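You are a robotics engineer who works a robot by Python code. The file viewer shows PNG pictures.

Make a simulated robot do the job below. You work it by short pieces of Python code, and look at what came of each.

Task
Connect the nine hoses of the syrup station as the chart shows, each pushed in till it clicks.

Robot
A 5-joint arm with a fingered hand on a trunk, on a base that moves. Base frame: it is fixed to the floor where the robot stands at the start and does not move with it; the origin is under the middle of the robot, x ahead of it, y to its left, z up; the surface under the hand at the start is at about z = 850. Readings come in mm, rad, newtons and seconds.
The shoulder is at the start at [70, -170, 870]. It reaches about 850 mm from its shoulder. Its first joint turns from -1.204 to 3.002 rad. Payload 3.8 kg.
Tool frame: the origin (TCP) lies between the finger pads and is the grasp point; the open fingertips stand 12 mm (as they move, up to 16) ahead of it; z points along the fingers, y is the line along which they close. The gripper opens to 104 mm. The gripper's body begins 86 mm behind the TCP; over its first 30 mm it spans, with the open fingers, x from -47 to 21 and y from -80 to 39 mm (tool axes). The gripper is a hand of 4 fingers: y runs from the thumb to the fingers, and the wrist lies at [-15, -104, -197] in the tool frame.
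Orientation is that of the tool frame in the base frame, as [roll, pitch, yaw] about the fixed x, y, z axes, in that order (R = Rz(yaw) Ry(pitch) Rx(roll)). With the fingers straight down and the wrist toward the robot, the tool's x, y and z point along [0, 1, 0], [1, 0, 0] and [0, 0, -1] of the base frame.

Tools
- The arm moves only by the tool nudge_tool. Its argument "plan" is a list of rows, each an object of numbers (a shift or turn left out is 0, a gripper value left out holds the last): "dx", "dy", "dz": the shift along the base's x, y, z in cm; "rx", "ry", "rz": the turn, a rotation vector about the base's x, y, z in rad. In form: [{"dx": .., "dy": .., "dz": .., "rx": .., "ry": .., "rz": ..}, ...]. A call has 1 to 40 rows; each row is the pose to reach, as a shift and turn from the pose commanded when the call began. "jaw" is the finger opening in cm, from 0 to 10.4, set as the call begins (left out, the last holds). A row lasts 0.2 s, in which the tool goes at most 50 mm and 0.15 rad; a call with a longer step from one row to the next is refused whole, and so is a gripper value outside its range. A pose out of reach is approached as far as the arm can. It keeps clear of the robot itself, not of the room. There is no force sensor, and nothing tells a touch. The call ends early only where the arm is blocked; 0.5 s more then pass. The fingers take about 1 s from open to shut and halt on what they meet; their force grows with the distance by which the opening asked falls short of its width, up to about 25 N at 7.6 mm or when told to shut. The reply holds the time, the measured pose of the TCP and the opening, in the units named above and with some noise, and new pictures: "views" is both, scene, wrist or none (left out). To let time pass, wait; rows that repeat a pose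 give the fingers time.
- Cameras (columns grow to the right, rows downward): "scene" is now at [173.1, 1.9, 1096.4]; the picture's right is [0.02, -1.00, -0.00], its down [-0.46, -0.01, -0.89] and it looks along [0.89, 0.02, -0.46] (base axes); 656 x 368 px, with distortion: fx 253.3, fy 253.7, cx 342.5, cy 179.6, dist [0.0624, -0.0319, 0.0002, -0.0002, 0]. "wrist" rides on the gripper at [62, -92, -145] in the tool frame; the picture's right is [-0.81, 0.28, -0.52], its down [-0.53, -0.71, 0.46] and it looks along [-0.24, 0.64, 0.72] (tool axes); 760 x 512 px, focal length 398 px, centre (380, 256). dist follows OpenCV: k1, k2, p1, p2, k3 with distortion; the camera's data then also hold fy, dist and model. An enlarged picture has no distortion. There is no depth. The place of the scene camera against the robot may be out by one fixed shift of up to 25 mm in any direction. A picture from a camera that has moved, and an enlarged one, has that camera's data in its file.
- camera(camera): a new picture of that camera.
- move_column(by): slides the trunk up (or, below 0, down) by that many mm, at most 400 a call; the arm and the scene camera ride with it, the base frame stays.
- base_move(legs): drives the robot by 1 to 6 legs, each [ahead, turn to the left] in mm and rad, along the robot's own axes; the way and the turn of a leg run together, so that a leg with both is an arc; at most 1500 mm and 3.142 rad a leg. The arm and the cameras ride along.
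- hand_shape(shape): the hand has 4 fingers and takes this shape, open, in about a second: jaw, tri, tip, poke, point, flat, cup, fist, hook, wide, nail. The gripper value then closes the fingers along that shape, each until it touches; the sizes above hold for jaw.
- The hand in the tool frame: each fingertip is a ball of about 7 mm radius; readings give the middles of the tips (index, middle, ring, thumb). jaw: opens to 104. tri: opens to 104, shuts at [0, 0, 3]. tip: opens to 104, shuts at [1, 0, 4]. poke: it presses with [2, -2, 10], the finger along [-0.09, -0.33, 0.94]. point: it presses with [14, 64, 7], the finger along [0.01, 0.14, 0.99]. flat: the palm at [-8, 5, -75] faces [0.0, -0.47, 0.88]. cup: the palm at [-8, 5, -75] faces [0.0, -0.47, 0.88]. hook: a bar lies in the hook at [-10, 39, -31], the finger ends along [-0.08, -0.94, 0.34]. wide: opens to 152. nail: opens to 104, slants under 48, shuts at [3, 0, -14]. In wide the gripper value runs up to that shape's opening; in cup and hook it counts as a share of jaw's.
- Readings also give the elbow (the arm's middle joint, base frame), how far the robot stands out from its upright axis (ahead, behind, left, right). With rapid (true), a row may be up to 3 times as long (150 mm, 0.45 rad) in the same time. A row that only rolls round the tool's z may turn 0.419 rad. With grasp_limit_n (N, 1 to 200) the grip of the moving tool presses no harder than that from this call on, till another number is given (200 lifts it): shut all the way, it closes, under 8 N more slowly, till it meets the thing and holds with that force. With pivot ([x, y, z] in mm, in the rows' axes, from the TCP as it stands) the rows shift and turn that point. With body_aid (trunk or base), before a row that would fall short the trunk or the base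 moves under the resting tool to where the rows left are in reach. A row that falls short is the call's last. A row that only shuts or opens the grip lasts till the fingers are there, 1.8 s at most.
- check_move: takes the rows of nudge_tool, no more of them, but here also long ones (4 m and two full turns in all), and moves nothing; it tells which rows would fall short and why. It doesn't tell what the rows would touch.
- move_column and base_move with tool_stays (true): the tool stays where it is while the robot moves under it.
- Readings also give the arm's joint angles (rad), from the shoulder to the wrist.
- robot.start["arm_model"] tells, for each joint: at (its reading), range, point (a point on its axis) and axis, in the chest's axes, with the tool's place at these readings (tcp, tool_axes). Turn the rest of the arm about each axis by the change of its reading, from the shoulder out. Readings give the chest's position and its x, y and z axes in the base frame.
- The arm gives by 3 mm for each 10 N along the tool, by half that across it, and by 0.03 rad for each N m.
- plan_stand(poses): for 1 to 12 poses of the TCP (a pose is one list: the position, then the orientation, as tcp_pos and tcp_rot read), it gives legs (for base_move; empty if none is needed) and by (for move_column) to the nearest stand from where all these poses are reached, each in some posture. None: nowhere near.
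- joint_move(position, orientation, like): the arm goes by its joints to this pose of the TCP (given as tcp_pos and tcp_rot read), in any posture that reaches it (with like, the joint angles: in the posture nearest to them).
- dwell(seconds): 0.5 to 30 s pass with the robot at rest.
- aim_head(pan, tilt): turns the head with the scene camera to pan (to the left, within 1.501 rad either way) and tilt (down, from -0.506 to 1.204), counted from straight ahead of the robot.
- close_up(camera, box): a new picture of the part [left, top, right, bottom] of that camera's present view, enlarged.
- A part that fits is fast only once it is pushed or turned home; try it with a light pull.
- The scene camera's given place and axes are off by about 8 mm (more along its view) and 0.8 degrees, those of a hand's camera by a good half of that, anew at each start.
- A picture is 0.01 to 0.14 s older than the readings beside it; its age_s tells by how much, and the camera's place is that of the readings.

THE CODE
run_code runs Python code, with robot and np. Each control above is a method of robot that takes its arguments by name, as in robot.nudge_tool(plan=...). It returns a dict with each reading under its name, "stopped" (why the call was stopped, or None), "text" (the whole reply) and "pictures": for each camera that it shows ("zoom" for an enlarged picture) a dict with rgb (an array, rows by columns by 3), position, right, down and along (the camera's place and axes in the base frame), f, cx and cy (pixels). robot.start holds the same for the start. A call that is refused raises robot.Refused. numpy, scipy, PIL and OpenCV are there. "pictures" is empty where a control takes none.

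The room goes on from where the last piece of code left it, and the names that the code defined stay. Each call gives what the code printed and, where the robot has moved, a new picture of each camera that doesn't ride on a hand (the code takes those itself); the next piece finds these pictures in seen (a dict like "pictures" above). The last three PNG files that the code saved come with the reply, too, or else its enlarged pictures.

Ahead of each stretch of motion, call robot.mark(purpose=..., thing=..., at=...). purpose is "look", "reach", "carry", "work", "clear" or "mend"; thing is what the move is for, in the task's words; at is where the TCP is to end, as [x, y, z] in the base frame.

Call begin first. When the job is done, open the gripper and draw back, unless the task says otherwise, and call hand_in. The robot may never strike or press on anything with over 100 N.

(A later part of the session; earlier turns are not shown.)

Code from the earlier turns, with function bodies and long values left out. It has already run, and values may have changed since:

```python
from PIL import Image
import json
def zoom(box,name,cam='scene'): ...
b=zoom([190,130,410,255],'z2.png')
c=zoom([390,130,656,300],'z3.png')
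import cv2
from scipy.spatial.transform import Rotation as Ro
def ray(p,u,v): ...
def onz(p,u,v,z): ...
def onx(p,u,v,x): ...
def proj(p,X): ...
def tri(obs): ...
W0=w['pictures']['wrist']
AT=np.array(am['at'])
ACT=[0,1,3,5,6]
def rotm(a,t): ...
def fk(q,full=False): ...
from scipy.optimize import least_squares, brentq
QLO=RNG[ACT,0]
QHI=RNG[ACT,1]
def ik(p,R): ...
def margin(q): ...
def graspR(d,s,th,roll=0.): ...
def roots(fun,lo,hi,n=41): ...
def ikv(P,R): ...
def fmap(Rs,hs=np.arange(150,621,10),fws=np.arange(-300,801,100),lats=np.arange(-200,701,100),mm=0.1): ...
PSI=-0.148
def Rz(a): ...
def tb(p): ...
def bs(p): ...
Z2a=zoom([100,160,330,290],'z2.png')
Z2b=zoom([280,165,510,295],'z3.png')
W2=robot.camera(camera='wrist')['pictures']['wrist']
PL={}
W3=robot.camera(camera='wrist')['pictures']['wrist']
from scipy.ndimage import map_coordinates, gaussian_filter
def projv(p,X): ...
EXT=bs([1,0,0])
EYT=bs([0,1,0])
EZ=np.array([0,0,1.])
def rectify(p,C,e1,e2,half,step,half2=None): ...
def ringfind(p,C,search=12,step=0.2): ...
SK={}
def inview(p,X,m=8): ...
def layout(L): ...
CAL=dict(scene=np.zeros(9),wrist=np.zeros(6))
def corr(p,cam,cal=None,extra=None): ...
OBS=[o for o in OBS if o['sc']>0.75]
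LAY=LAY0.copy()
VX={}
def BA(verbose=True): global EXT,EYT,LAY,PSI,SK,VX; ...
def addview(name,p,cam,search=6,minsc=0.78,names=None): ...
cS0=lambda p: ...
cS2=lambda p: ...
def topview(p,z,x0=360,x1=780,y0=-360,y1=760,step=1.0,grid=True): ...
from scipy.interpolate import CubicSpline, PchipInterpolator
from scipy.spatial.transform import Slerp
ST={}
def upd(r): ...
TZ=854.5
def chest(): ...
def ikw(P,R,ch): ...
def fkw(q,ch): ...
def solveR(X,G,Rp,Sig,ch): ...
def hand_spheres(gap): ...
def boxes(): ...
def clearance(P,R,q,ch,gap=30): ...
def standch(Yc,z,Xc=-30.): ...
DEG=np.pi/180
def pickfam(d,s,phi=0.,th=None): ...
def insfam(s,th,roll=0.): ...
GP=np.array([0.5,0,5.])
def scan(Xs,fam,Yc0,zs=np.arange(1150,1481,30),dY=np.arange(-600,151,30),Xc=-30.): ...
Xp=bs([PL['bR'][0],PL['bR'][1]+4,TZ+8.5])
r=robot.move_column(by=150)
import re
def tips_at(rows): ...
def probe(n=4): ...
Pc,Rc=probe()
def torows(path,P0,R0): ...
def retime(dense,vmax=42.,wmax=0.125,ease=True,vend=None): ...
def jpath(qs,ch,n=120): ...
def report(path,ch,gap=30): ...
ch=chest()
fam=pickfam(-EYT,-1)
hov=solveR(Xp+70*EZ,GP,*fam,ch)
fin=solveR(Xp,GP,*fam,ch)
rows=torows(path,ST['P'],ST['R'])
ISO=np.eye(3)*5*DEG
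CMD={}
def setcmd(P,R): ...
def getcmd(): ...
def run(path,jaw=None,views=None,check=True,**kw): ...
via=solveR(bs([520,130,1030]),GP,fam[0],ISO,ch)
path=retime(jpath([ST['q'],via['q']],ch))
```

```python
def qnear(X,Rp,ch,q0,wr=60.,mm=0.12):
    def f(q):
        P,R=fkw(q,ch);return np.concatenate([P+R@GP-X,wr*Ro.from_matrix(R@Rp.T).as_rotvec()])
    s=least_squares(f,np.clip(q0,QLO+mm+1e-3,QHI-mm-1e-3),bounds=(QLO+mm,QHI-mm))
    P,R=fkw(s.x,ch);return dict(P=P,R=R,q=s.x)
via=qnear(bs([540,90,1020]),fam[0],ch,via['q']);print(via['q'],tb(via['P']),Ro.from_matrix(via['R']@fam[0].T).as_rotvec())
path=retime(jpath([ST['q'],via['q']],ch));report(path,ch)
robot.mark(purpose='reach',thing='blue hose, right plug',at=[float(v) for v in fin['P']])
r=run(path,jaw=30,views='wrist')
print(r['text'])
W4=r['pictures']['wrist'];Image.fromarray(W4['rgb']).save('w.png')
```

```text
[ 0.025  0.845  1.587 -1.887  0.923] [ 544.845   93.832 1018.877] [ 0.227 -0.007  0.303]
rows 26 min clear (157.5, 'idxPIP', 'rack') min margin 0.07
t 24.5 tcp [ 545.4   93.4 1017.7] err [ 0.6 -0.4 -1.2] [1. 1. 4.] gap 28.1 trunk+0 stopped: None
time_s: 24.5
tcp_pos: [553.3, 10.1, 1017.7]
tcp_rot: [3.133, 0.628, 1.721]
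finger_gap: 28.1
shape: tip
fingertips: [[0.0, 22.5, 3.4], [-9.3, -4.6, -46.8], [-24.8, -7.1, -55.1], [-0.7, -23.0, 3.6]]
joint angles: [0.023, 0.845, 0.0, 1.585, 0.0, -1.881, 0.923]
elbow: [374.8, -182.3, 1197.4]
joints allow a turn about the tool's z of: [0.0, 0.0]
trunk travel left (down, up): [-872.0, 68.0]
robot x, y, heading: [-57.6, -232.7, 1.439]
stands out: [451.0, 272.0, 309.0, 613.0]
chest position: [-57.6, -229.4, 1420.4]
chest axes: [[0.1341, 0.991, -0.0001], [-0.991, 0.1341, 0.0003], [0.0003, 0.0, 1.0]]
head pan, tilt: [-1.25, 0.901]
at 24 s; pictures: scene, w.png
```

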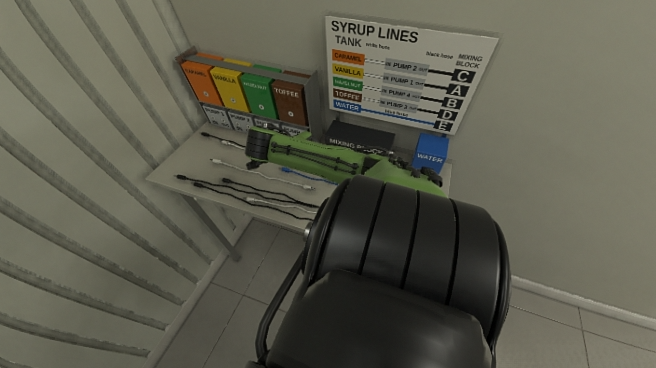

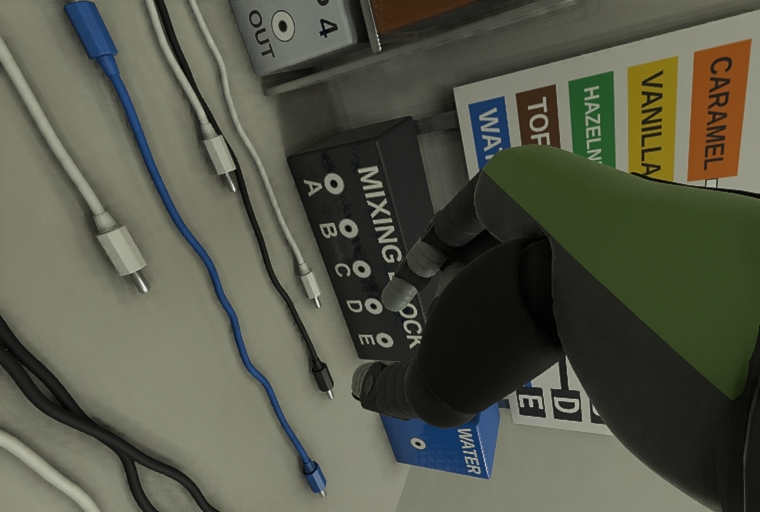

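```python
def wzoom(X,half=45,cam='wrist',base=None):
    """enlarged picture round the point X; half = half width in mm"""
    p=corr(base,cam);uv=projv(p,X);dep=(X-p['position'])@p['along']
    H,W_=base['rgb'].shape[:2]
    hw=min(max(half*p['f']/dep,W_/12),W_/2);hh=hw*H/W_
    u=np.clip(uv[0],hw,W_-hw);v=np.clip(uv[1],hh,H-hh)
    z=robot.close_up(camera=cam,box=[int(round(u-hw)),int(round(v-hh)),int(round(u+hw)),int(round(v+hh))])['pictures']['zoom']
    if cam=='scene':z['hd']=ST['xyh'][2]
    return z
PM=dict(w=15.,L=26.,pr=3.2,pl=16.,b0=5.5,b1=3.7,bl=10.)
def plug_edges(C,Rp,o,pm=None):
    """C: middle of the body, Rp: columns axis, side, up. o: camera place. returns visible segments"""
    m=pm or PM;e,s,u=Rp.T;rr=m['w']/2/np.cos(np.pi/8);segs=[]
    an=np.pi/8+np.arange(8)*np.pi/4;V=rr*(np.outer(np.cos(an),s)+np.outer(np.sin(an),u))
    F=C+e*m['L']/2;B=C-e*m['L']/2
    N=np.outer(np.cos(an+np.pi/8),s)+np.outer(np.sin(an+np.pi/8),u)
    vis=np.array([(o-C-N[i]*m['w']/2)@N[i]>0 for i in range(8)])
    fv=(o-F)@e>0;bv=(o-B)@e<0
    for i in range(8):
        j=(i+1)%8
        if vis[i] or vis[i-1]:segs.append((B+V[i]+e*1.5,F+V[i],1.0 if vis[i]!=vis[i-1] else 0.5))
        if vis[i] or fv:segs.append((F+V[i],F+V[j],1.))
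        if vis[i]!=bv:segs.append((B+V[i]*0.95+e*0.4,B+V[j]*0.95+e*0.4,0.7))
    w=o-F;w=w-e*(w@e);t=np.cross(e,w);t/=np.linalg.norm(t)
    cs=(o-F)@e/np.linalg.norm(o-F);hid=min(max(0,-cs/np.sqrt(1-cs*cs)*6.5),m['pl']-m['pr']-0.1);hb=min(max(0,cs/np.sqrt(1-cs*cs)*4),m['bl']-0.1)
    Tc=F+e*(m['pl']-m['pr'])
    for sg in(1,-1):
        segs.append((F+e*hid+sg*t*m['pr'],Tc+sg*t*m['pr'],1.5))
        segs.append((B-e*hb+sg*t*(m['b0']+(m['b1']-m['b0'])*hb/m['bl']),B-e*m['bl']+sg*t*m['b1'],0.7))
    vd=(o-Tc)/np.linalg.norm(o-Tc);e2=e-vd*(e@vd);e2/=np.linalg.norm(e2)
    A=[Tc+m['pr']*(np.cos(a)*t+np.sin(a)*e2) for a in np.linspace(0,np.pi,5)]
    segs+=[(A[i],A[i+1],1.5) for i in range(4)]
    return segs
def prep(p,X,sig_mm,mask=None):
    dep=(X-p['position'])@p['along'];sg=max(sig_mm*p['f']/dep,0.8)
    im=np.log(p['rgb'].astype(np.float32)+12)
    gx=np.stack([gaussian_filter(im[...,c],sg,order=(0,1)) for c in range(3)],-1)*sg
    gy=np.stack([gaussian_filter(im[...,c],sg,order=(1,0)) for c in range(3)],-1)*sg
    g=np.concatenate([gx,gy],-1)
    if mask is not None:g=g*mask[...,None]
    return g
def escore(p,g,C,Rp,pm=None):
    segs=plug_edges(C,Rp,p['position'],pm)
    A=np.array([s[0] for s in segs]);B=np.array([s[1] for s in segs]);w=np.array([s[2] for s in segs])
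    ts=(np.arange(8)+0.5)/8
    uv=projv(p,A[:,None]+(B-A)[:,None]*ts[None,:,None]);d=uv[:,-1]-uv[:,0];ln=np.linalg.norm(d,axis=1)+1e-9
    n=np.stack([d[:,1],-d[:,0]],1)/ln[:,None]
    G=np.stack([map_coordinates(g[...,c],[uv[...,1],uv[...,0]],order=1,cval=0) for c in range(6)],-1)
    gn=np.sqrt(((G[...,:3]*n[:,None,:1]+G[...,3:]*n[:,None,1:])**2).mean(-1))
    gt=np.sqrt(((G[...,:3]*n[:,None,1:]-G[...,3:]*n[:,None,:1])**2).mean(-1))
    v=np.log1p(gn/0.02)-0.7*np.log1p(gt/0.02)
    return (v.mean(1)*w*ln).sum()/(w*ln).sum()
from scipy.optimize import minimize
def flatR(yaw,pitch=0,roll=0):return Rz(PSI+yaw)@rotm(np.array([0,-1.,0]),pitch)@rotm(np.array([1.,0,0]),roll)
def draw(p,C,Rp,col=(255,0,0),im=None,pm=None):
    im=p['rgb'].copy() if im is None else im
    for A,B,_ in plug_edges(C,Rp,p['position'],pm):
        a_,b_=projv(p,np.array([A,B]));cv2.line(im,tuple(int(v*16) for v in a_),tuple(int(v*16) for v in b_),col,1,cv2.LINE_AA,4)
    return im
def bright(im,g=0.6):return (255*(im/255.)**g).astype(np.uint8)
def fit_table(ps,X0,yaw0,z=None,rng=6,freez=False,yr=0.2):
    z=TZ+PM['w']/2 if z is None else z
    f=lambda x:(bs([x[0],x[1],x[3] if freez else z]),flatR(x[2]/20))
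    x=np.array([X0[0],X0[1],yaw0*20,z]);C=f(x)[0]
    gs=[prep(p,C,0.9) for p in ps];sc=lambda x:-sum(escore(p,g,*f(x)) for p,g in zip(ps,gs))/len(ps)
    cand=sorted([(sc(x+[i,j,k*20,0]),i,j,k) for i in np.arange(-rng,rng+.1,1.5) for j in np.arange(-rng,rng+.1,1.5) for k in ((-yr,0,yr) if yr else (0,))])[:4]
    n=4 if freez else 3
    def nm(x,st):
        s=minimize(lambda y:sc(np.append(y,z) if n==3 else y),x[:n],method='Nelder-Mead',options=dict(initial_simplex=np.vstack([x[:n],x[:n]+np.eye(n)*st]),xatol=0.03,fatol=1e-4));return s.fun,(np.append(s.x,z) if n==3 else s.x)
    rs=[nm(x+[i,j,k*20,0],1.) for _,i,j,k in cand]
    gs=[prep(p,C,0.3) for p in ps]
    s,x=min([nm(r[1],0.5) for r in rs],key=lambda t:t[0])
    return dict(X=np.array([x[0],x[1],x[3]]),yaw=x[2]/20,sc=-s,C=f(x)[0],R=f(x)[1])
for nmz,X in (('a',SK['B']),('b',SK['wat']),('c',SK['P4O'])):
    addview('W4',wzoom(X,70,base=W4),'wrist',names={'a':['A','B','C'],'b':['wat'],'c':['P4O']}[nmz])
addview('W4',W4,'wrist',names=['E'])
S4=dict(seen['scene']);S4['hd']=ST['xyh'][2]
addview('S4',wzoom(SK['van'],250,'scene',S4),'scene',search=14,names=['car','van','haz','tof'])
BA()
Zw2=wzoom(bs(PL['w2R']),40,base=W4);Zb=wzoom(bs(PL['bR']),40,base=W4);Zw1=wzoom(bs(PL['w1R']),40,base=W4)
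ims=[]
for Z,n,o in ((Zw2,'w2R',Z2a),(Zb,'bR',Z2b)):
    ps=[corr(Z,'wrist',extra=VX['W4']),corr(W0,'wrist',extra=VX['W0']) if n=='w2R' else cS2(o)]
    f=fit_table(ps,PL[n],-np.pi/2,freez=True,yr=0);print(n,f['X'],f['yaw'],f['sc'])
    ims.append(draw(ps[0],f['C'],f['R']))
Image.fromarray(np.hstack(ims)).save('z1.png')
```

```text
W4  B:0.80(0.8,0.4) C:0.80(0.8,0.8)
W4  wat:0.82(2.4,3.0)
W4  P4O:0.78(1.4,-1.2)
W4  E:0.81(1.6,1.4)
S4  car:0.81(13.4,-5.4) van:0.82(12.4,-5.2)
LAY [  -0.152  723.019  723.188  722.861  722.906  631.174  119.528   25.88   898.45  1018.333  114.908   45.822 -236.342  898.601] psi -0.1525
 sd [3.057 2.058 2.008 2.039 2.064 2.721 0.308 0.087 1.811 1.733 2.255 0.11  2.413 1.8  ]
cal {'scene': array([ 0.829,  4.887,  2.313, -2.122, -0.734, -2.557,  1.231, -0.046, -8.288]), 'wrist': array([-7.21 , -5.212,  0.824, -0.909,  2.13 , -3.412])}
 sd [2.082 2.645 2.122 1.892 2.812 2.43  1.687 1.881 3.449 2.48  2.169 2.363 1.491 1.887 1.929]
S0 n 21 rms mm 0.42 [-0.424  0.18   0.447 -0.189  0.196  0.281]
S1 n 5 rms mm 0.17 [ 0.101  0.327 -1.074  0.068 -0.266 -0.142]
S2 n 18 rms mm 0.12 [-0.278  0.317  0.953  0.261  0.151 -0.251]
W0 n 10 rms mm 0.13 [-1.853  0.062  1.029 -0.014 -0.1   -0.338]
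W3 n 11 rms mm 0.16 [-0.36   0.14   0.8   -0.208  0.115  0.319]
W4 n 5 rms mm 0.19 [ 3.36  -0.423 -2.175  0.017  0.044  0.045]
S4 n 2 rms mm 0.11 [ 0.256 -0.54  -0.6    0.066 -0.143  0.086]
w2R [542.311 143.509 862.848] -1.5484537263141818 0.9273216112106553
bR [ 590.469 -124.885  861.584] -1.575189539399667 1.163826404674551
at 24 s; pictures: z1.png
```

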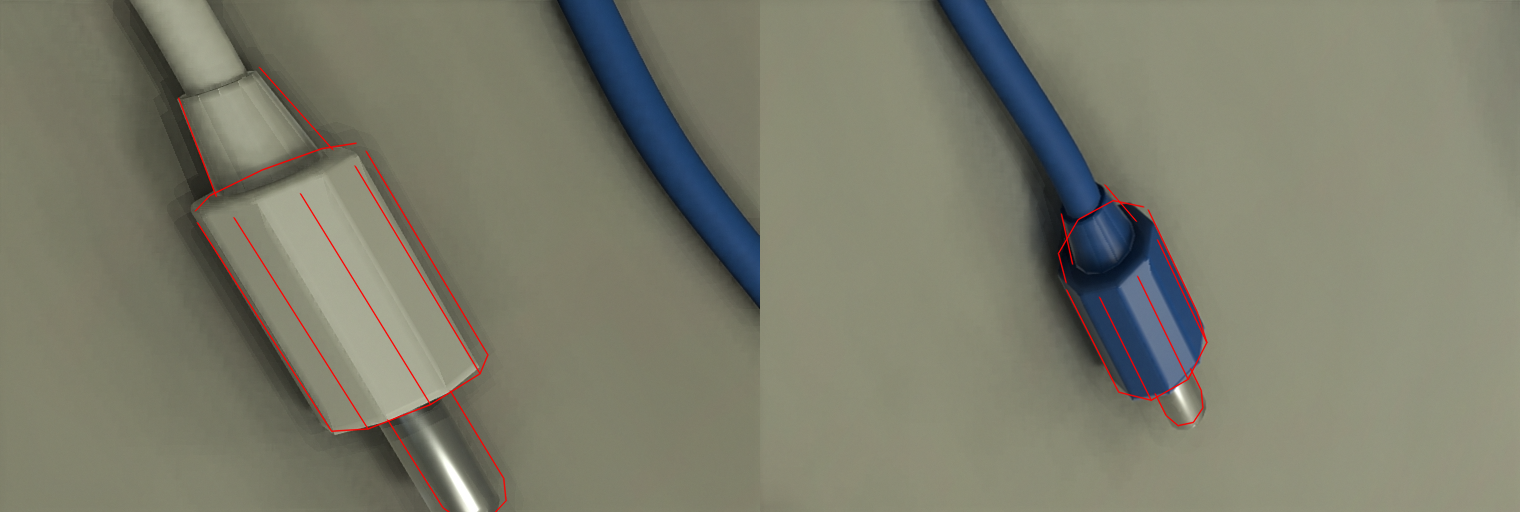

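```python
p=corr(Zw2,'wrist',extra=VX['W4']);p0w=corr(W0,'wrist',extra=VX['W0'])
keys=list(PM)
def f(x):
    pm=dict(zip(keys,x[4:]));return bs([x[0],x[1],862.]),flatR(x[2]/20,0,x[3]/10),pm
x=np.array([541.5,143.5,-1.56*20,np.pi/8*10,14,26,3.2,16,5.3,3.7,10.])
for sg in (0.5,0.2):
    g=prep(p,bs(PL['w2R']),sg)
    s=minimize(lambda x:-escore(p,g,*f(x)),x,method='Powell',bounds=[(v-1.5,v+1.5) for v in x]);x=s.x;print(x,s.fun)
Zw2b=wzoom(bs([541.5,138,862]),30,base=W4);pb=corr(Zw2b,'wrist',extra=VX['W4'])
C,Rp,pm=f(x)
Image.fromarray(np.hstack([draw(pb,C,Rp,pm=pm),pb['rgb']])).save('z1.png')
```

```text
[541.997 143.439 -31.416   4.213  14.505  26.14    3.163  14.871   4.802   3.651   8.838] -1.5681318628729195
[541.931 143.556 -31.444   3.896  14.607  26.219   3.082  15.272   4.951   3.668   9.153] -1.4783268245180425
at 24 s; pictures: z1.png
```

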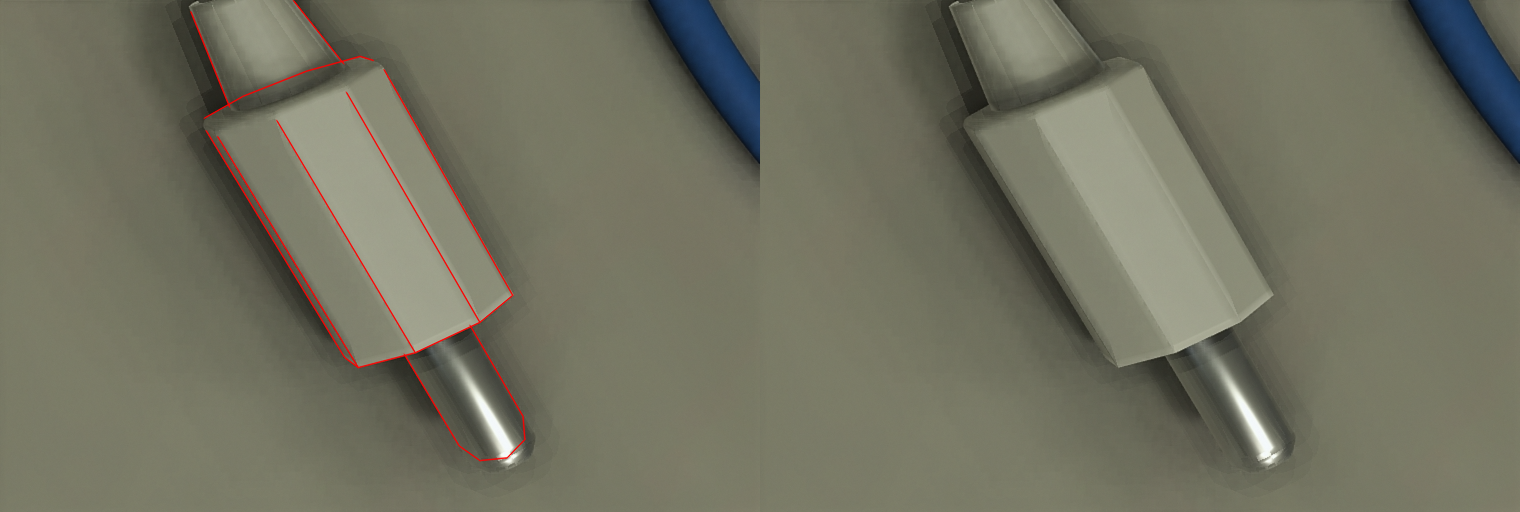

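```python
PM.update(w=14.7,L=26.1,pr=3.15,pl=16.,b0=5.,b1=3.7,bl=9.1)
def flatR(yaw,pitch=0,roll=np.pi/8):return Rz(PSI+yaw)@rotm(np.array([0,-1.,0]),pitch)@rotm(np.array([1.,0,0]),roll)
TZ=854.;ZC=862.
def circ(im,p,X,r,col=(255,0,0)):
    vd=X-p['position'];vd/=np.linalg.norm(vd);e1=np.cross(vd,p['down']);e1/=np.linalg.norm(e1);e2=np.cross(vd,e1)
    an=np.linspace(0,2*np.pi,40);uv=projv(p,X+r*(np.outer(np.cos(an),e1)+np.outer(np.sin(an),e2)))
    cv2.polylines(im,[(uv*16).astype(np.int32)],True,col,1,cv2.LINE_AA,4);return im
Zt=robot.close_up(camera='wrist',box=[270,260,490,410])['pictures']['zoom']
im=bright(Zt['rgb'])
for i in (0,3):
    X=ST['P']+ST['R']@ST['tips'][i]
    circ(im,corr(Zt,'wrist'),X,7);circ(im,Zt,X,7,(0,255,0))
Image.fromarray(im).save('z1.png')
print(ST['R'].T@(Zt['position']-ST['P']),ST['R'].T@Zt['right'],ST['R'].T@Zt['down'],ST['R'].T@Zt['along'])
```

```text
[  62.277  -92.752 -143.398] [-0.81   0.275 -0.517] [-0.533 -0.714  0.455] [-0.244  0.644  0.725]
at 24 s; pictures: z1.png
```

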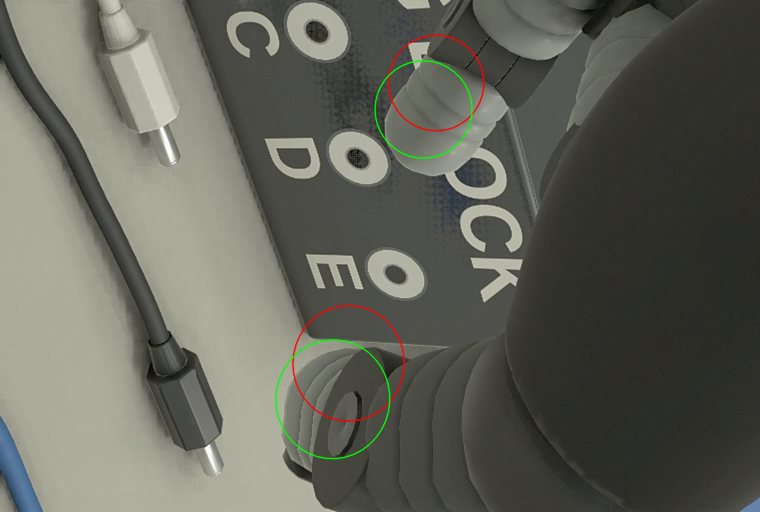

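```python
for i in range(3):
    rr=robot.camera(camera='wrist');p=rr['pictures']['wrist'];print(p['position'],p['along'],p['age_s'])
print(W4['position'],W4['along'],Zt['position'],Zt['along'],rr.keys())
def intool(p,P,R):print(R.T@(p['position']-P),R.T@p['right'],R.T@p['down'],R.T@p['along'])
RR=lambda e:Ro.from_euler('xyz',e).as_matrix()
intool(W0,np.array(robot.start['tcp_pos']),RR(robot.start['tcp_rot']))
intool(W3,np.array([596.8,-51.4,1518.9]),RR([-3.139,0,1.571]))
intool(W4,ST['P'],ST['R'])
Pf,Rf=fkw(ST['q'],chest());intool(W4,Pf,Rf);print(Pf-ST['P'],Ro.from_matrix(Rf@ST['R'].T).as_rotvec())
print(rr['pictures']['wrist'].keys())
```

```text
[ 440.3  128.7 1096.5] [ 0.736 -0.516 -0.439] 0.117
[ 440.3  128.7 1096.5] [ 0.736 -0.516 -0.439] 0.117
[ 440.3  128.7 1096.5] [ 0.736 -0.516 -0.439] 0.117
[ 440.3  128.7 1096.5] [ 0.736 -0.516 -0.439] [ 440.3  128.7 1096.5] [ 0.736 -0.516 -0.439] dict_keys(['stopped', 'text', 'taken', 'pictures'])
[  61.519  -92.662 -144.36 ] [-0.812  0.273 -0.516] [-0.531 -0.713  0.458] [-0.243  0.646  0.724]
[  62.119  -91.56  -143.763] [-0.811  0.273 -0.518] [-0.532 -0.713  0.457] [-0.245  0.646  0.723]
[  62.277  -92.752 -143.398] [-0.81   0.275 -0.517] [-0.533 -0.714  0.455] [-0.244  0.644  0.725]
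[  61.983  -93.091 -143.258] [-0.81   0.276 -0.517] [-0.533 -0.713  0.455] [-0.243  0.644  0.725]
[0.261 0.267 0.064] [-0.001 -0.001 -0.001]
dict_keys(['position', 'right', 'down', 'along', 'f', 'cx', 'cy', 'age_s', 'rgb'])
at 24 s; pictures: none, as the robot has not moved
```

```python
CAMP=np.array([62.0,-92.2,-144.3]);CAMR=np.array([[-0.811,0.274,-0.517],[-0.532,-0.7133,0.4565],[-0.244,0.645,0.724]]).T
U_,_,V_=np.linalg.svd(CAMR);CAMR=U_@V_
def toolcam(p):
    """the same picture with the nominal camera place in the tool frame"""
    q=dict(p);q.update(position=CAMP.copy(),right=CAMR[:,0],down=CAMR[:,1],along=CAMR[:,2]);return q
TIPOBS=[(toolcam(Zt),ST['tips'][0].copy(),np.array([435,127.]),1.0),(toolcam(Zt),ST['tips'][3].copy(),np.array([343,408.]),2.0)]
def BA(verbose=True,nshow=8):
    global LAY,VX,SK,PSI,EXT,EYT
    views=sorted({o['view'] for o in OBS});vi={v:i for i,v in enumerate(views)}
    groups={}
    for o in OBS:groups.setdefault((o['view'],id(o['p'])),[]).append(o)
    def res(x,det=False):
        L=x[:14].copy();L[0]*=1e-3;cal=dict(scene=x[14:23],wrist=x[23:29]);ex=x[29:].reshape(-1,6)
        S=layout(L);r=[];d={}
        for (v,_),g in groups.items():
            p=corr(g[0]['p'],g[0]['cam'],cal,ex[vi[v]])
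            X=np.array([S[o['n']] for o in g]);dep=(X-p['position'])@p['along']
            e=(projv(p,X)-np.array([o['uv'] for o in g]))
            sig=np.hypot(0.25,0.15*p['f']/dep)
            r.append((e/sig[:,None]).ravel());d.setdefault(v,[]).extend(np.linalg.norm(e,axis=1)*dep/p['f'])
        for p,X,uv,sg in TIPOBS:
            p=corr(p,'wrist',cal);e=(projv(p,X)-uv)*((X-p['position'])@p['along'])/p['f'];r.append(e/sg)
            if det:print('tip',e)
        if det:return d
        r+= [x[14:17]/9,x[17:20]/6,x[20:23]/12,x[23:26]/5,x[26:29]/3,(ex[:,:3]/2.).ravel(),(ex[:,3:]/0.8).ravel(),(x[2:5]-x[1])/0.5,[(x[13]-x[8])/0.3]]
        return np.concatenate(r)
    x0=np.concatenate([LAY,CAL['scene'],CAL['wrist']]+[VX.get(v,np.zeros(6)) for v in views]);x0[0]*=1e3
    s=least_squares(res,x0,loss='soft_l1',f_scale=2.)
    x=s.x;LAY=x[:14].copy();LAY[0]*=1e-3;CAL['scene']=x[14:23];CAL['wrist']=x[23:29];VX={v:x[29+6*i:35+6*i] for v,i in vi.items()}
    SK=layout(LAY);PSI=LAY[0];EXT=bs([1,0,0]);EYT=bs([0,1,0])
    if verbose:
        sd=np.sqrt(np.diag(np.linalg.pinv(s.jac.T@s.jac)))
        print('LAY',LAY,'psi %.4f'%PSI,'cost %.1f'%s.cost);print(' sd',sd[:14]);print('cal',CAL);print(' sd',sd[23:29])
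        for v,e in list(res(x,True).items())[-nshow:]:print(v,'n',len(e),'rms mm %.2f'%np.sqrt(np.mean(np.square(e))),VX[v])
addview('W2',W2,'wrist',search=8,minsc=0.65)
BA()
for Z,n,o in ((Zw2b,'w2R',Z2a),(Zb,'bR',Z2b)):
    ps=[corr(Z,'wrist',extra=VX['W4']),corr(W0,'wrist',extra=VX['W0']) if n=='w2R' else cS2(o)]
    f=fit_table(ps,PL[n],-np.pi/2,z=ZC,freez=True,yr=0,rng=9);print(n,f['X'],f['yaw'],f['sc'])
```

```text
W2  haz:0.86(-1.2,1.6) tof:0.88(-0.6,1.0) P2O:0.69(-1.2,2.4) P3I:0.68(-0.8,1.8) P3O:0.70(-0.8,1.8) P4I:0.73(-0.4,1.2) P4O:0.72(-0.4,1.2) A:0.81(0.0,1.0) B:0.77(0.0,0.8) C:0.78(0.0,0.6) D:0.79(0.2,0.2) E:0.78(0.0,0.2)
LAY [  -0.152  726.83   727.003  726.825  726.841  634.381  119.639   25.906  897.763 1017.748  117.671   45.884 -234.064  897.795] psi -0.1525 cost 21.4
 sd [3.26  1.57  1.509 1.554 1.58  2.432 0.288 0.083 1.652 1.564 2.114 0.107 2.386 1.647]
cal {'scene': array([ 1.036,  5.659,  2.941, -2.968, -1.439, -0.837,  3.038,  1.183, -7.955]), 'wrist': array([-6.955, -4.944,  0.39 , -1.556, -2.177, -1.44 ])}
 sd [2.535 2.187 2.486 0.862 1.05  1.909]
tip [-0.15 -1.12]
tip [0.336 0.018]
S0 n 21 rms mm 0.42 [-0.472  1.153  1.211 -0.117  0.305  0.017]
S1 n 5 rms mm 0.14 [-0.049  0.433 -2.014  0.114 -0.345 -0.145]
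S2 n 18 rms mm 0.11 [-0.204  0.327  1.944  0.245  0.287 -0.106]
W0 n 10 rms mm 0.12 [-1.799  0.556  0.752 -0.078 -0.173 -0.82 ]
W3 n 11 rms mm 0.14 [-0.363  0.49   0.758 -0.272  0.136  0.261]
W4 n 5 rms mm 0.19 [ 3.473 -1.274 -3.037  0.144 -0.15   0.312]
S4 n 2 rms mm 0.11 [ 0.087 -1.925 -1.552  0.209 -0.259  0.202]
W2 n 12 rms mm 0.12 [-0.328  0.527  0.795 -0.247  0.199  0.201]
w2R [545.668 146.399 861.197] -1.5712623453425123 1.375018994010155
bR [ 594.004 -122.214  860.631] -1.5713005997905278 1.4919909030080136
at 24 s; pictures: none, as the robot has not moved
```

```python
ZC=861.;TZ=853.
GP=np.array([0.,0,3.7])
BACK=4.0   # pinch this far behind the body's middle
def pinchpt(f):return f['C']-f['R'][:,0]*BACK
ch=chest()
fam=pickfam(f['R'][:,0],-1)
Xp=pinchpt(f)+EZ*0.3
fin=solveR(Xp,GP,*fam,ch)
hov=solveR(Xp-fin['R'][:,2]*50,GP,*fam,ch)
print(fin['q'],fin['u'],hov['u'],tb(hov['X']))
path=retime(jpath([ST['q'],hov['q']],ch),vmax=35);report(path,ch)
for s in path:print(tb(s['P']))
r=run(path,views='wrist')
W5=r['pictures']['wrist'];print(ST['tips'])
Zb5=wzoom(f['C'],45,base=W5)
f5=fit_table([corr(Zb5,'wrist')],f['X'],f['yaw'],z=ZC,yr=0);print(f5['X'],f5['yaw'],f5['sc'])
Image.fromarray(np.hstack([W5['rgb'],draw(corr(Zb5,'wrist'),f5['C'],f5['R'])])).save('w.png')
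```

```text
[-0.199  0.75   1.037 -1.559  1.151] [-0.006  0.002  0.001] [-0.146  0.045  0.012] [594.023 -80.468 893.722]
rows 8 min clear (47.5, 'idxDIP', 'table') min margin 0.14
[ 550.004   85.267 1007.4  ]
[559.251  63.747 985.425]
[567.644  40.426 964.999]
[575.178  15.486 946.216]
[581.849 -10.896 929.156]
[587.661 -38.547 913.885]
[592.617 -67.301 900.457]
[594.151 -77.594 896.201]
t 26.6 tcp [593.6 -79.  896.2] err [-0.6 -1.4 -0. ] [-2. -1. -1.] gap 28.1 trunk+0 stopped: None
[[  0.   22.5   3.4]
 [ -9.3  -4.6 -46.8]
 [-24.8  -7.1 -55.1]
 [ -0.7 -23.    3.6]]
[ 591.274 -115.814  861.   ] -1.5646302962358127 1.3988062122031653
at 27 s; pictures: scene, w.png
```

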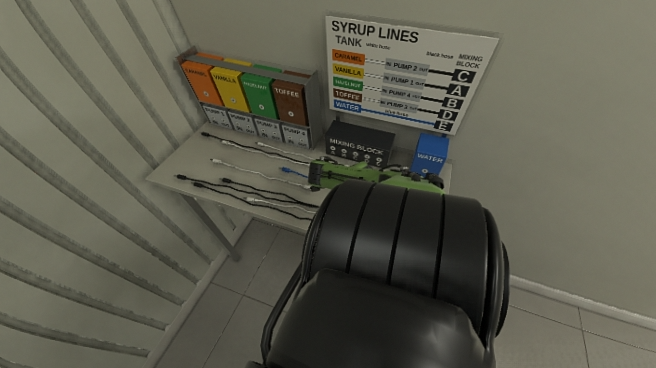

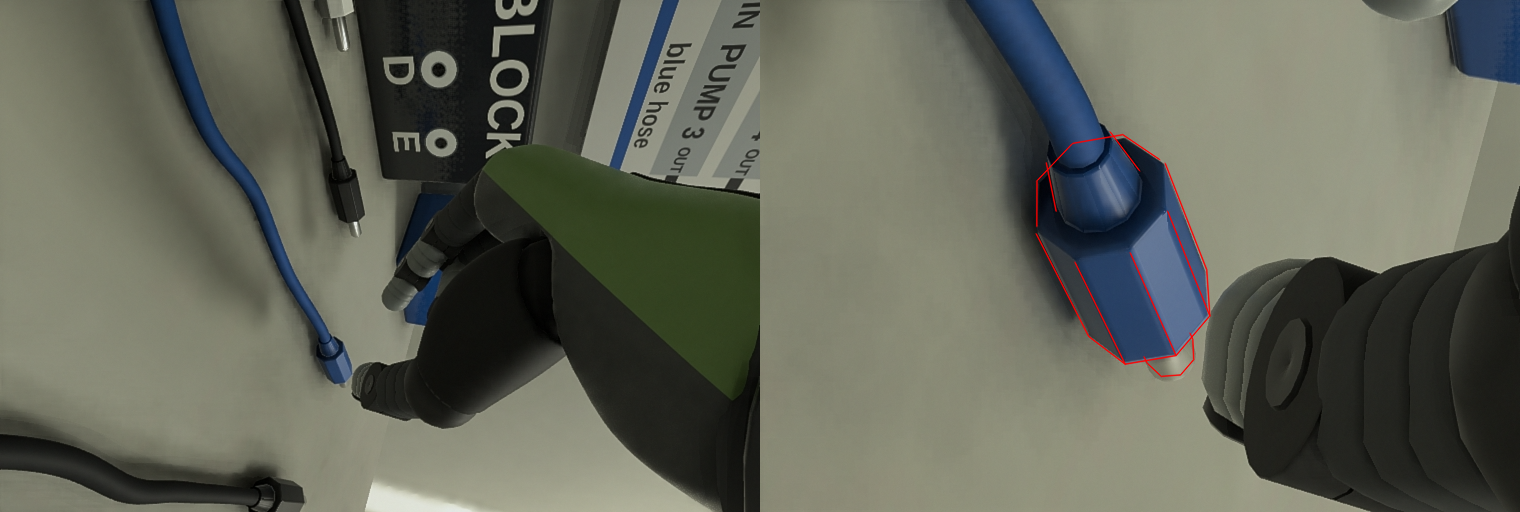

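```python
addview('W5',wzoom(SK['D']-23*EYT,50,base=W5),'wrist',names=['D','E'],minsc=0.72)
POBS=[];PXY={}
def addplug(view,p,cam,n,X0=None,yaw=None,rng=4.5,sig=0.3):
    pc=corr(p,cam,extra=VX.get(view))
    X0=PXY.get(n,PL[n[:3]][:2] if n[:3] in PL else None) if X0 is None else X0
    yaw=(np.pi/2 if 'L' in n else -np.pi/2) if yaw is None else yaw
    f=fit_table([pc],X0,yaw,z=ZC,yr=0,rng=rng)
    POBS.append(dict(view=view,p=p,cam=cam,n=n,uv=projv(pc,f['C']),sig=sig));PXY.setdefault(n,f['X'][:2])
    print(view,n,f['X'],'%.3f %.2f'%(f['yaw'],f['sc']));return f
PXY['bR']=np.array([594,-122.]);PXY['w2R']=np.array([545.7,146.4])
addplug('W4',Zb,'wrist','bR');addplug('W5',Zb5,'wrist','bR',X0=f5['X']);addplug('S2',Z2b,'scene','bR');addplug('S0',c,'scene','bR')
addplug('W4',Zw2b,'wrist','w2R');addplug('W0',W0,'wrist','w2R');addplug('S2',Z2a,'scene','w2R');addplug('S0',b,'scene','w2R')
Zk5=wzoom(bs(PL['k1R']),40,base=W5)
addplug('W5',Zk5,'wrist','k1R',rng=7.5);addplug('W4',W4,'wrist','k1R');addplug('S2',Z2b,'scene','k1R')
def BA(verbose=True,nshow=8):
    global LAY,VX,SK,PSI,EXT,EYT,ZC,TZ
    views=sorted({o['view'] for o in OBS+POBS});vi={v:i for i,v in enumerate(views)}
    pn=sorted({o['n'] for o in POBS});npn=len(pn);NB=30+2*npn
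    groups={}
    for o in OBS+POBS:groups.setdefault((o['view'],id(o['p'])),[]).append(o)
    def res(x,det=False):
        L=x[:14].copy();L[0]*=1e-3;cal=dict(scene=x[14:23],wrist=x[23:29]);ex=x[NB:].reshape(-1,6)
        S=layout(L);r=[];d={};Rr=Rz(L[0])
        for i,n in enumerate(pn):S[n]=Rr@np.array([x[30+2*i],x[31+2*i],x[29]])
        for (v,_),g in groups.items():
            p=corr(g[0]['p'],g[0]['cam'],cal,ex[vi[v]])
            X=np.array([S[o['n']] for o in g]);dep=(X-p['position'])@p['along']
            e=(projv(p,X)-np.array([o['uv'] for o in g]))
            sig=np.hypot(0.25,np.array([o.get('sig',0.15) for o in g])*p['f']/dep)
            r.append((e/sig[:,None]).ravel());d.setdefault(v,[]).extend(np.linalg.norm(e,axis=1)*dep/p['f'])
        for p,X,uv,sg in TIPOBS:
            p=corr(p,'wrist',cal);e=(projv(p,X)-uv)*((X-p['position'])@p['along'])/p['f'];r.append(e/sg)
            if det:print('tip',e)
        if det:return d
        r+= [x[14:17]/9,x[17:20]/6,x[20:23]/12,x[23:26]/5,x[26:29]/3,(ex[:,:3]/2.).ravel(),(ex[:,3:]/0.8).ravel(),(x[2:5]-x[1])/0.5,[(x[13]-x[8])/0.3]]
        return np.concatenate(r)
    x0=np.concatenate([LAY,CAL['scene'],CAL['wrist'],[ZC]]+[PXY[n] for n in pn]+[VX.get(v,np.zeros(6)) for v in views]);x0[0]*=1e3
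    s=least_squares(res,x0,loss='soft_l1',f_scale=2.)
    x=s.x;LAY=x[:14].copy();LAY[0]*=1e-3;CAL['scene']=x[14:23];CAL['wrist']=x[23:29];VX={v:x[NB+6*i:NB+6+6*i] for v,i in vi.items()}
    ZC=x[29];TZ=ZC-8
    for i,n in enumerate(pn):PXY[n]=x[30+2*i:32+2*i]
    SK=layout(LAY);PSI=LAY[0];EXT=bs([1,0,0]);EYT=bs([0,1,0])
    if verbose:
        sd=np.sqrt(np.diag(np.linalg.pinv(s.jac.T@s.jac)))
        print('LAY',LAY,'psi %.4f'%PSI,'cost %.1f'%s.cost,'ZC %.2f +- %.2f'%(ZC,sd[29]));print('cal',CAL);print(' sd',sd[23:29])
        for v,e in list(res(x,True).items())[-nshow:]:print(v,'n',len(e),'rms mm %.2f'%np.sqrt(np.mean(np.square(e))),VX[v])
BA(nshow=12);print(PXY)
```

```text
W5  D:0.80(0.6,-2.0) E:0.80(1.0,-2.0)
W4 bR [ 593.696 -121.675  861.   ] -1.572 1.59
W5 bR [ 591.275 -115.821  861.   ] -1.565 1.40
S2 bR [ 594.342 -122.079  861.   ] -1.542 1.48
S0 bR [ 594.586 -122.672  861.   ] -1.565 1.71
W4 w2R [545.79  146.388 861.   ] -1.572 1.51
W0 w2R [545.85  146.196 861.   ] -1.547 1.23
S2 w2R [546.835 146.354 861.   ] -1.544 1.43
S0 w2R [546.413 146.345 861.   ] -1.569 1.26
W5 k1R [650.716 -49.517 861.   ] -1.577 1.67
W4 k1R [653.667 -52.678 861.   ] -1.604 1.59
S2 k1R [655.016 -54.281 861.   ] -1.534 1.67
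LAY [  -0.151  727.818  727.883  727.807  727.83   633.427  119.779   25.939  895.911 1016.041  116.083   45.934 -236.12   895.936] psi -0.1508 cost 28.3 ZC 859.03 +- 1.13
cal {'scene': array([ 2.26 ,  4.739,  1.782, -2.275,  0.072, -0.258,  2.793,  0.677, -8.717]), 'wrist': array([-6.233, -5.731, -1.176, -1.375, -1.687, -0.248])}
 sd [2.216 1.974 2.189 0.829 1.    1.468]
tip [-0.164 -1.323]
tip [0.165 0.031]
S0 n 23 rms mm 0.41 [-0.146  0.799  1.3   -0.022  0.303 -0.115]
S1 n 5 rms mm 0.13 [-0.546  0.624 -1.751  0.074 -0.377 -0.164]
S2 n 21 rms mm 0.21 [-0.299 -0.074  1.902  0.25   0.315  0.058]
W0 n 11 rms mm 0.14 [-1.797  0.372  0.479 -0.087 -0.199 -1.229]
W3 n 11 rms mm 0.16 [-0.329  0.256  0.627 -0.321  0.146  0.306]
W4 n 8 rms mm 0.28 [ 4.308  0.122 -2.718  0.152  0.01  -0.052]
S4 n 2 rms mm 0.15 [-0.155 -1.782 -1.613  0.2   -0.322  0.185]
W2 n 12 rms mm 0.14 [-0.278  0.283  0.632 -0.305  0.206  0.248]
W5 n 4 rms mm 0.16 [-0.777 -0.105  0.036  0.052 -0.088  0.548]
{'bR': array([ 594.736, -124.142]), 'w2R': array([546.815, 144.729]), 'k1R': array([655.577, -55.604])}
at 27 s; pictures: 067_zoom.png, 068_zoom.png
```

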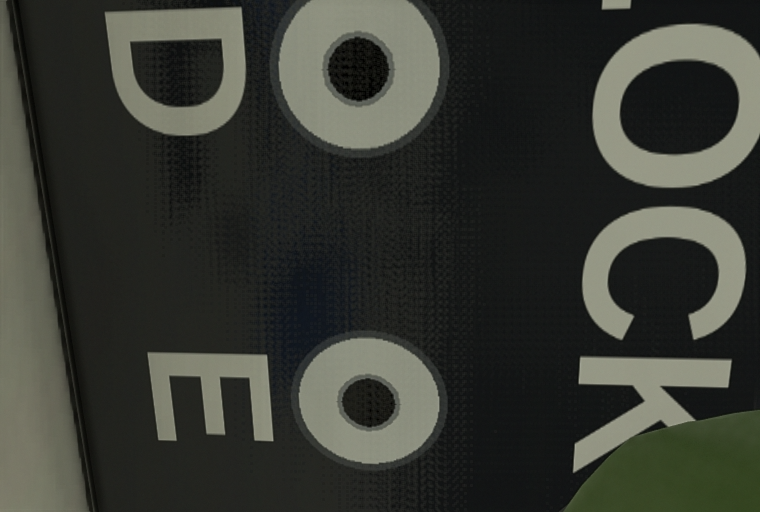

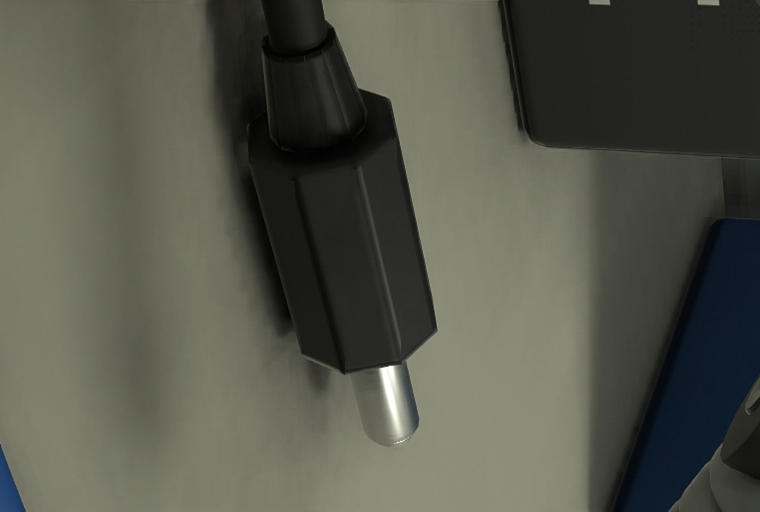

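```python
def toolpose(p,extra=None):
    R=np.array([p['right'],p['down'],p['along']]).T;U,_,Vt=np.linalg.svd(R);R=U@Vt;pos=np.array(p['position'],float)
    if extra is not None:pos=pos+extra[3:];R=Ro.from_rotvec(extra[:3]*1e-3).as_matrix()@R
    Rt=R@CAMR.T;return pos-Rt@CAMP,Rt
def cpath(X0,X1,fam,ch,G,n=24,R0=None,v=None):
    """straight line of the tool point G; orientation blends from R0 to the family's, kept in reach"""
    out=[]
    end=solveR(X1,G,*fam,ch)
    for t in np.linspace(0,1,n):
        X=X0+(X1-X0)*t
        s=solveR(X,G,*fam,ch)
        if s is None:return None
        if R0 is not None:
            if t==0:dR=Ro.from_matrix(R0@s['R'].T).as_rotvec()
            Rb=Ro.from_rotvec(dR*max(0,1-t*1.3)).as_matrix()@s['R']
            s=solveR(X,G,Rb,fam[1]+0,ch)
        if v:s['v']=v
        out.append(s)
    return out
Pt,Rt=toolpose(W5,VX['W5']);Pc,Rc=getcmd()
off=Pt+Rt@GP-(Pc+Rc@GP);print('offset true-cmd',tb(off),Ro.from_matrix(Rt@Rc.T).as_rotvec())
fb=dict(C=bs([*PXY['bR'],ZC]),R=flatR(-np.pi/2))
Xp=pinchpt(fb)-off
fam=pickfam(fb['R'][:,0],-1)
path=retime(cpath(Pc+Rc@GP,Xp,fam,chest(),GP,R0=Rc),vmax=14);report(path,chest())
r=run(path,views='wrist')
W6=r['pictures']['wrist'];print(ST['tips'])
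Z6=robot.close_up(camera='wrist',box=[290,270,470,391])['pictures']['zoom']
Image.fromarray(np.hstack([W6['rgb'],draw(corr(Z6,'wrist'),fb['C'],fb['R'])])).save('w.png')
```

```text
offset true-cmd [-0.842 -2.424 -0.497] [-0.002  0.002 -0.003]
rows 5 min clear (15.4, 'idxDIP', 'table') min margin 0.35
t 28.1 tcp [ 595.7 -115.7  861.9] err [ 0.2 -0.8 -0.1] [-1. -2. -3.] gap 28.1 trunk+0 stopped: None
[[  0.   22.5   3.4]
 [ -9.3  -4.6 -46.8]
 [-24.8  -7.1 -55.1]
 [ -0.7 -23.    3.6]]
at 28 s; pictures: scene, w.png
```

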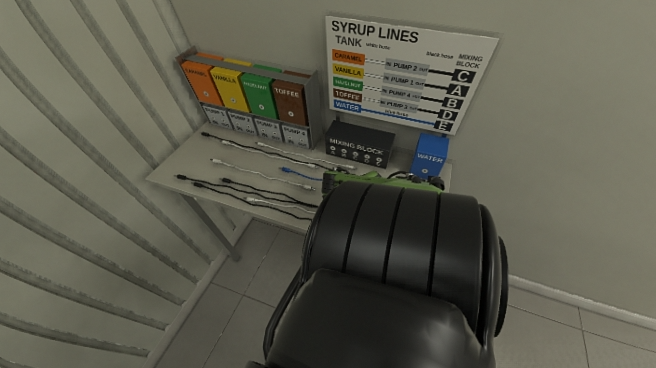

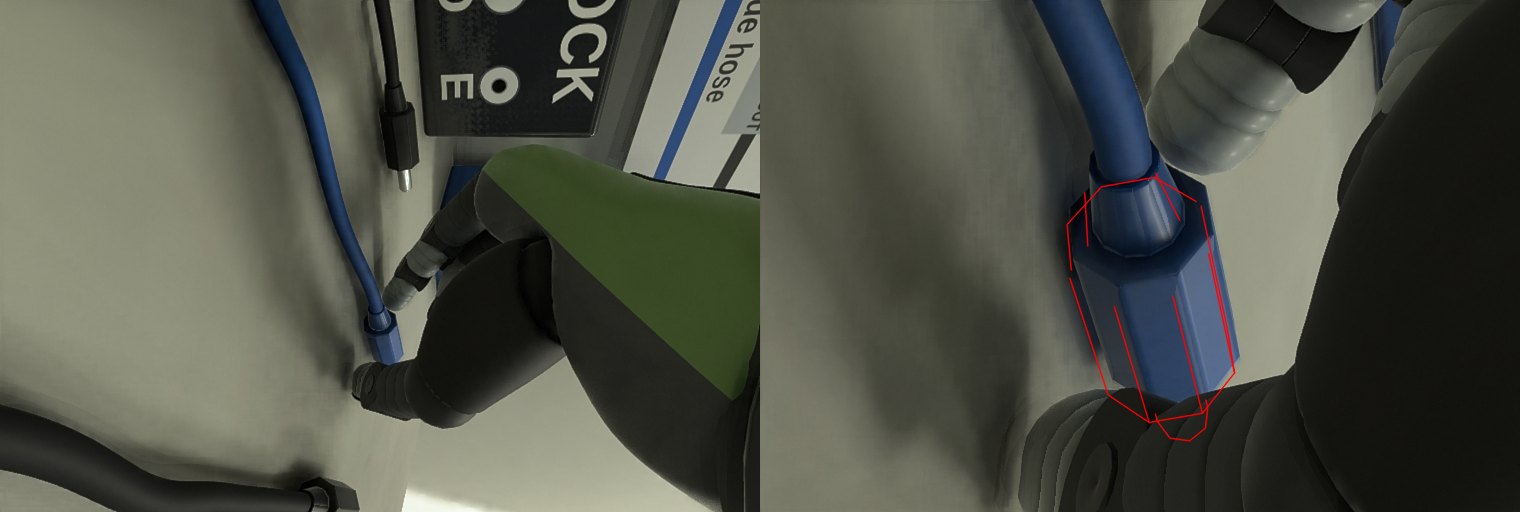

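```python
Pc,Rc=getcmd()
def dpose(a,b):return tb(a[0]-b[0]).round(1),(1e3*tb(Ro.from_matrix(a[1]@b[1].T).as_rotvec())).round(0)
print('cam',dpose(toolpose(W6),(Pc,Rc)),'tcp',dpose((ST['P'],ST['R']),(Pc,Rc)),'fk',dpose(fkw(ST['q'],chest()),(Pc,Rc)))
def grip(jaw,views=None,n=1,**kw):
    r=robot.nudge_tool(plan=[{}]*n if False else [dict(dx=0)]*n,jaw=jaw/10,**({'views':views} if views else {}),**kw);upd(r)
    print('t %.1f'%ST['t'],'gap',ST['gap'],'tips',ST['tips'][[0,3]].tolist(),'tcp-cmd',dpose((ST['P'],ST['R']),getcmd()),r['stopped']);return r
r=grip(0,views='wrist')
W7=r['pictures']['wrist']
Z7=robot.close_up(camera='wrist',box=[290,270,470,391])['pictures']['zoom']
Image.fromarray(np.hstack([Z6['rgb'],Z7['rgb']])).save('w.png')
```

```text
cam (array([ 0.4, -1.5,  0. ]), array([-4.,  1., -3.])) tcp (array([ 0.2, -0.8, -0.1]), array([-1., -2., -3.])) fk (array([ 0.2, -1.1,  0.3]), array([-1., -3., -3.]))
t 29.6 gap 8.0 tips [[1.1, 9.3, 4.0], [0.2, -14.6, 2.0]] tcp-cmd (array([ 0.3, -0.5,  0. ]), array([-1., -2., -3.])) None
at 30 s; pictures: scene, w.png
```

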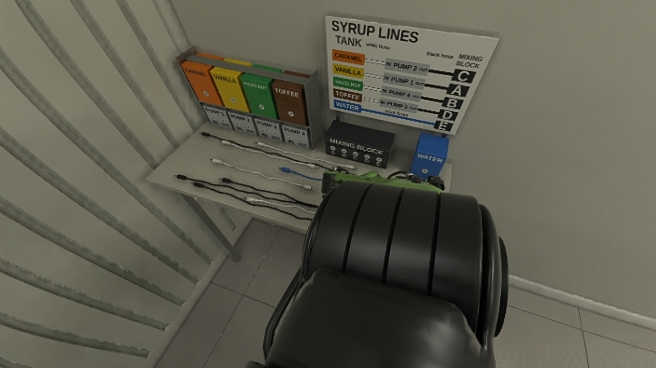

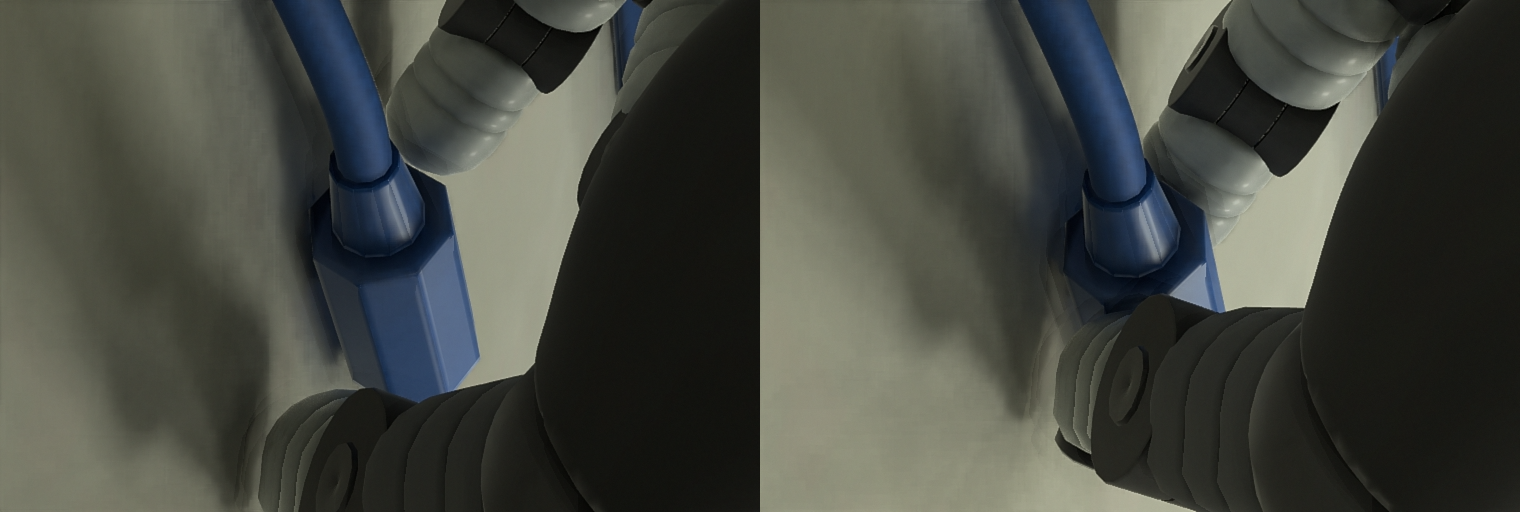

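```python
def ipath(keys,ch,G,n=100,Sig=None):
    """smooth path through keys [(X,R)], X being the place of tool point G; orientation kept in reach"""
    Xs=np.array([k[0] for k in keys]);Rs=Ro.from_matrix([k[1] for k in keys])
    d=np.concatenate([[0],np.cumsum(np.linalg.norm(np.diff(Xs,axis=0),axis=1)+60*(Rs[1:]*Rs[:-1].inv()).magnitude())])
    f=PchipInterpolator(d,Xs@Rz(PSI)) ;sl=Slerp(d,Rs);out=[]
    for t in np.linspace(0,d[-1],n):
        s=solveR(Rz(PSI)@f(t),G,sl(min(t,d[-1])).as_matrix(),ISO if Sig is None else Sig,ch)
        if s is None:return None
        out.append(s)
    return out
def curq():
    P,R=getcmd();return ikw(P,R,chest())[0]
Pc,Rc=getcmd();ch=chest()
TH=np.arcsin(Rc[:,2]@(-EYT));print('theta',TH/DEG)
dY=-280
chi=(ch[0]+dY*ch[1][:,0],ch[1])
fi=insfam(-1,TH)
for so in (17,57,90):
    s=solveR(SK['wat']-so*EXT,GP,*fi,chi);print(so,s['u'][0]*12,s['q'])
pre=solveR(SK['wat']-105*EXT+35*EZ,GP,*fi,chi);print(pre['q'],pre['u'])
lift=solveR(Pc+Rc@GP+40*EZ+25*EYT,GP,Rc,ISO,ch)
path=retime(jpath([curq(),lift['q'],pre['q']],ch),vmax=35);report(path,ch,10)
for s in path:print(tb(s['P']).round(0),end=' ')
robot.mark(purpose='carry',thing='blue hose plug to the WATER socket',at=[float(v) for v in SK['wat']-20*EXT])
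r=run(path,views='wrist')
W8=r['pictures']['wrist']
Z8=robot.close_up(camera='wrist',box=[290,270,470,391])['pictures']['zoom']
Image.fromarray(np.hstack([W8['rgb'],Z8['rgb']])).save('w.png');print(ST['tips'])
```

```text
theta 48.60134399432615
17 -12.049353578411447 [-0.404  0.981  1.044 -0.292  0.213]
57 -15.892214170828879 [-0.48   0.987  1.247 -0.489  0.223]
90 -18.51876295839876 [-0.511  0.975  1.381 -0.632  0.206]
[-0.666  1.121  1.564 -0.731  0.411] [-1.49   0.002 -0.001]
rows 16 min clear (28.8, 'idxDIP', 'table') min margin 0.31
[ 595. -107.  875.] [596. -88. 903.] [607. -63. 924.] [618. -43. 944.] [626. -30. 957.] [632. -20. 964.] [637. -12. 968.] [641.  -4. 969.] [642.   4. 968.] [643.  12. 965.] [642.  19. 961.] [639.  26. 956.] [634.  33. 950.] [627.  38. 943.] [619.  43. 936.] [616.  45. 933.] t 33.3 tcp [615.2  43.5 933.7] err [-0.4 -1.2  0.3] [ 1.  3. -1.] gap 8.0 trunk+0 stopped: None
[[  1.1   9.3   4. ]
 [ -8.1  -2.2 -58.2]
 [-25.1  -4.8 -64.3]
 [  0.2 -14.6   2. ]]
at 34 s; pictures: scene, w.png
```

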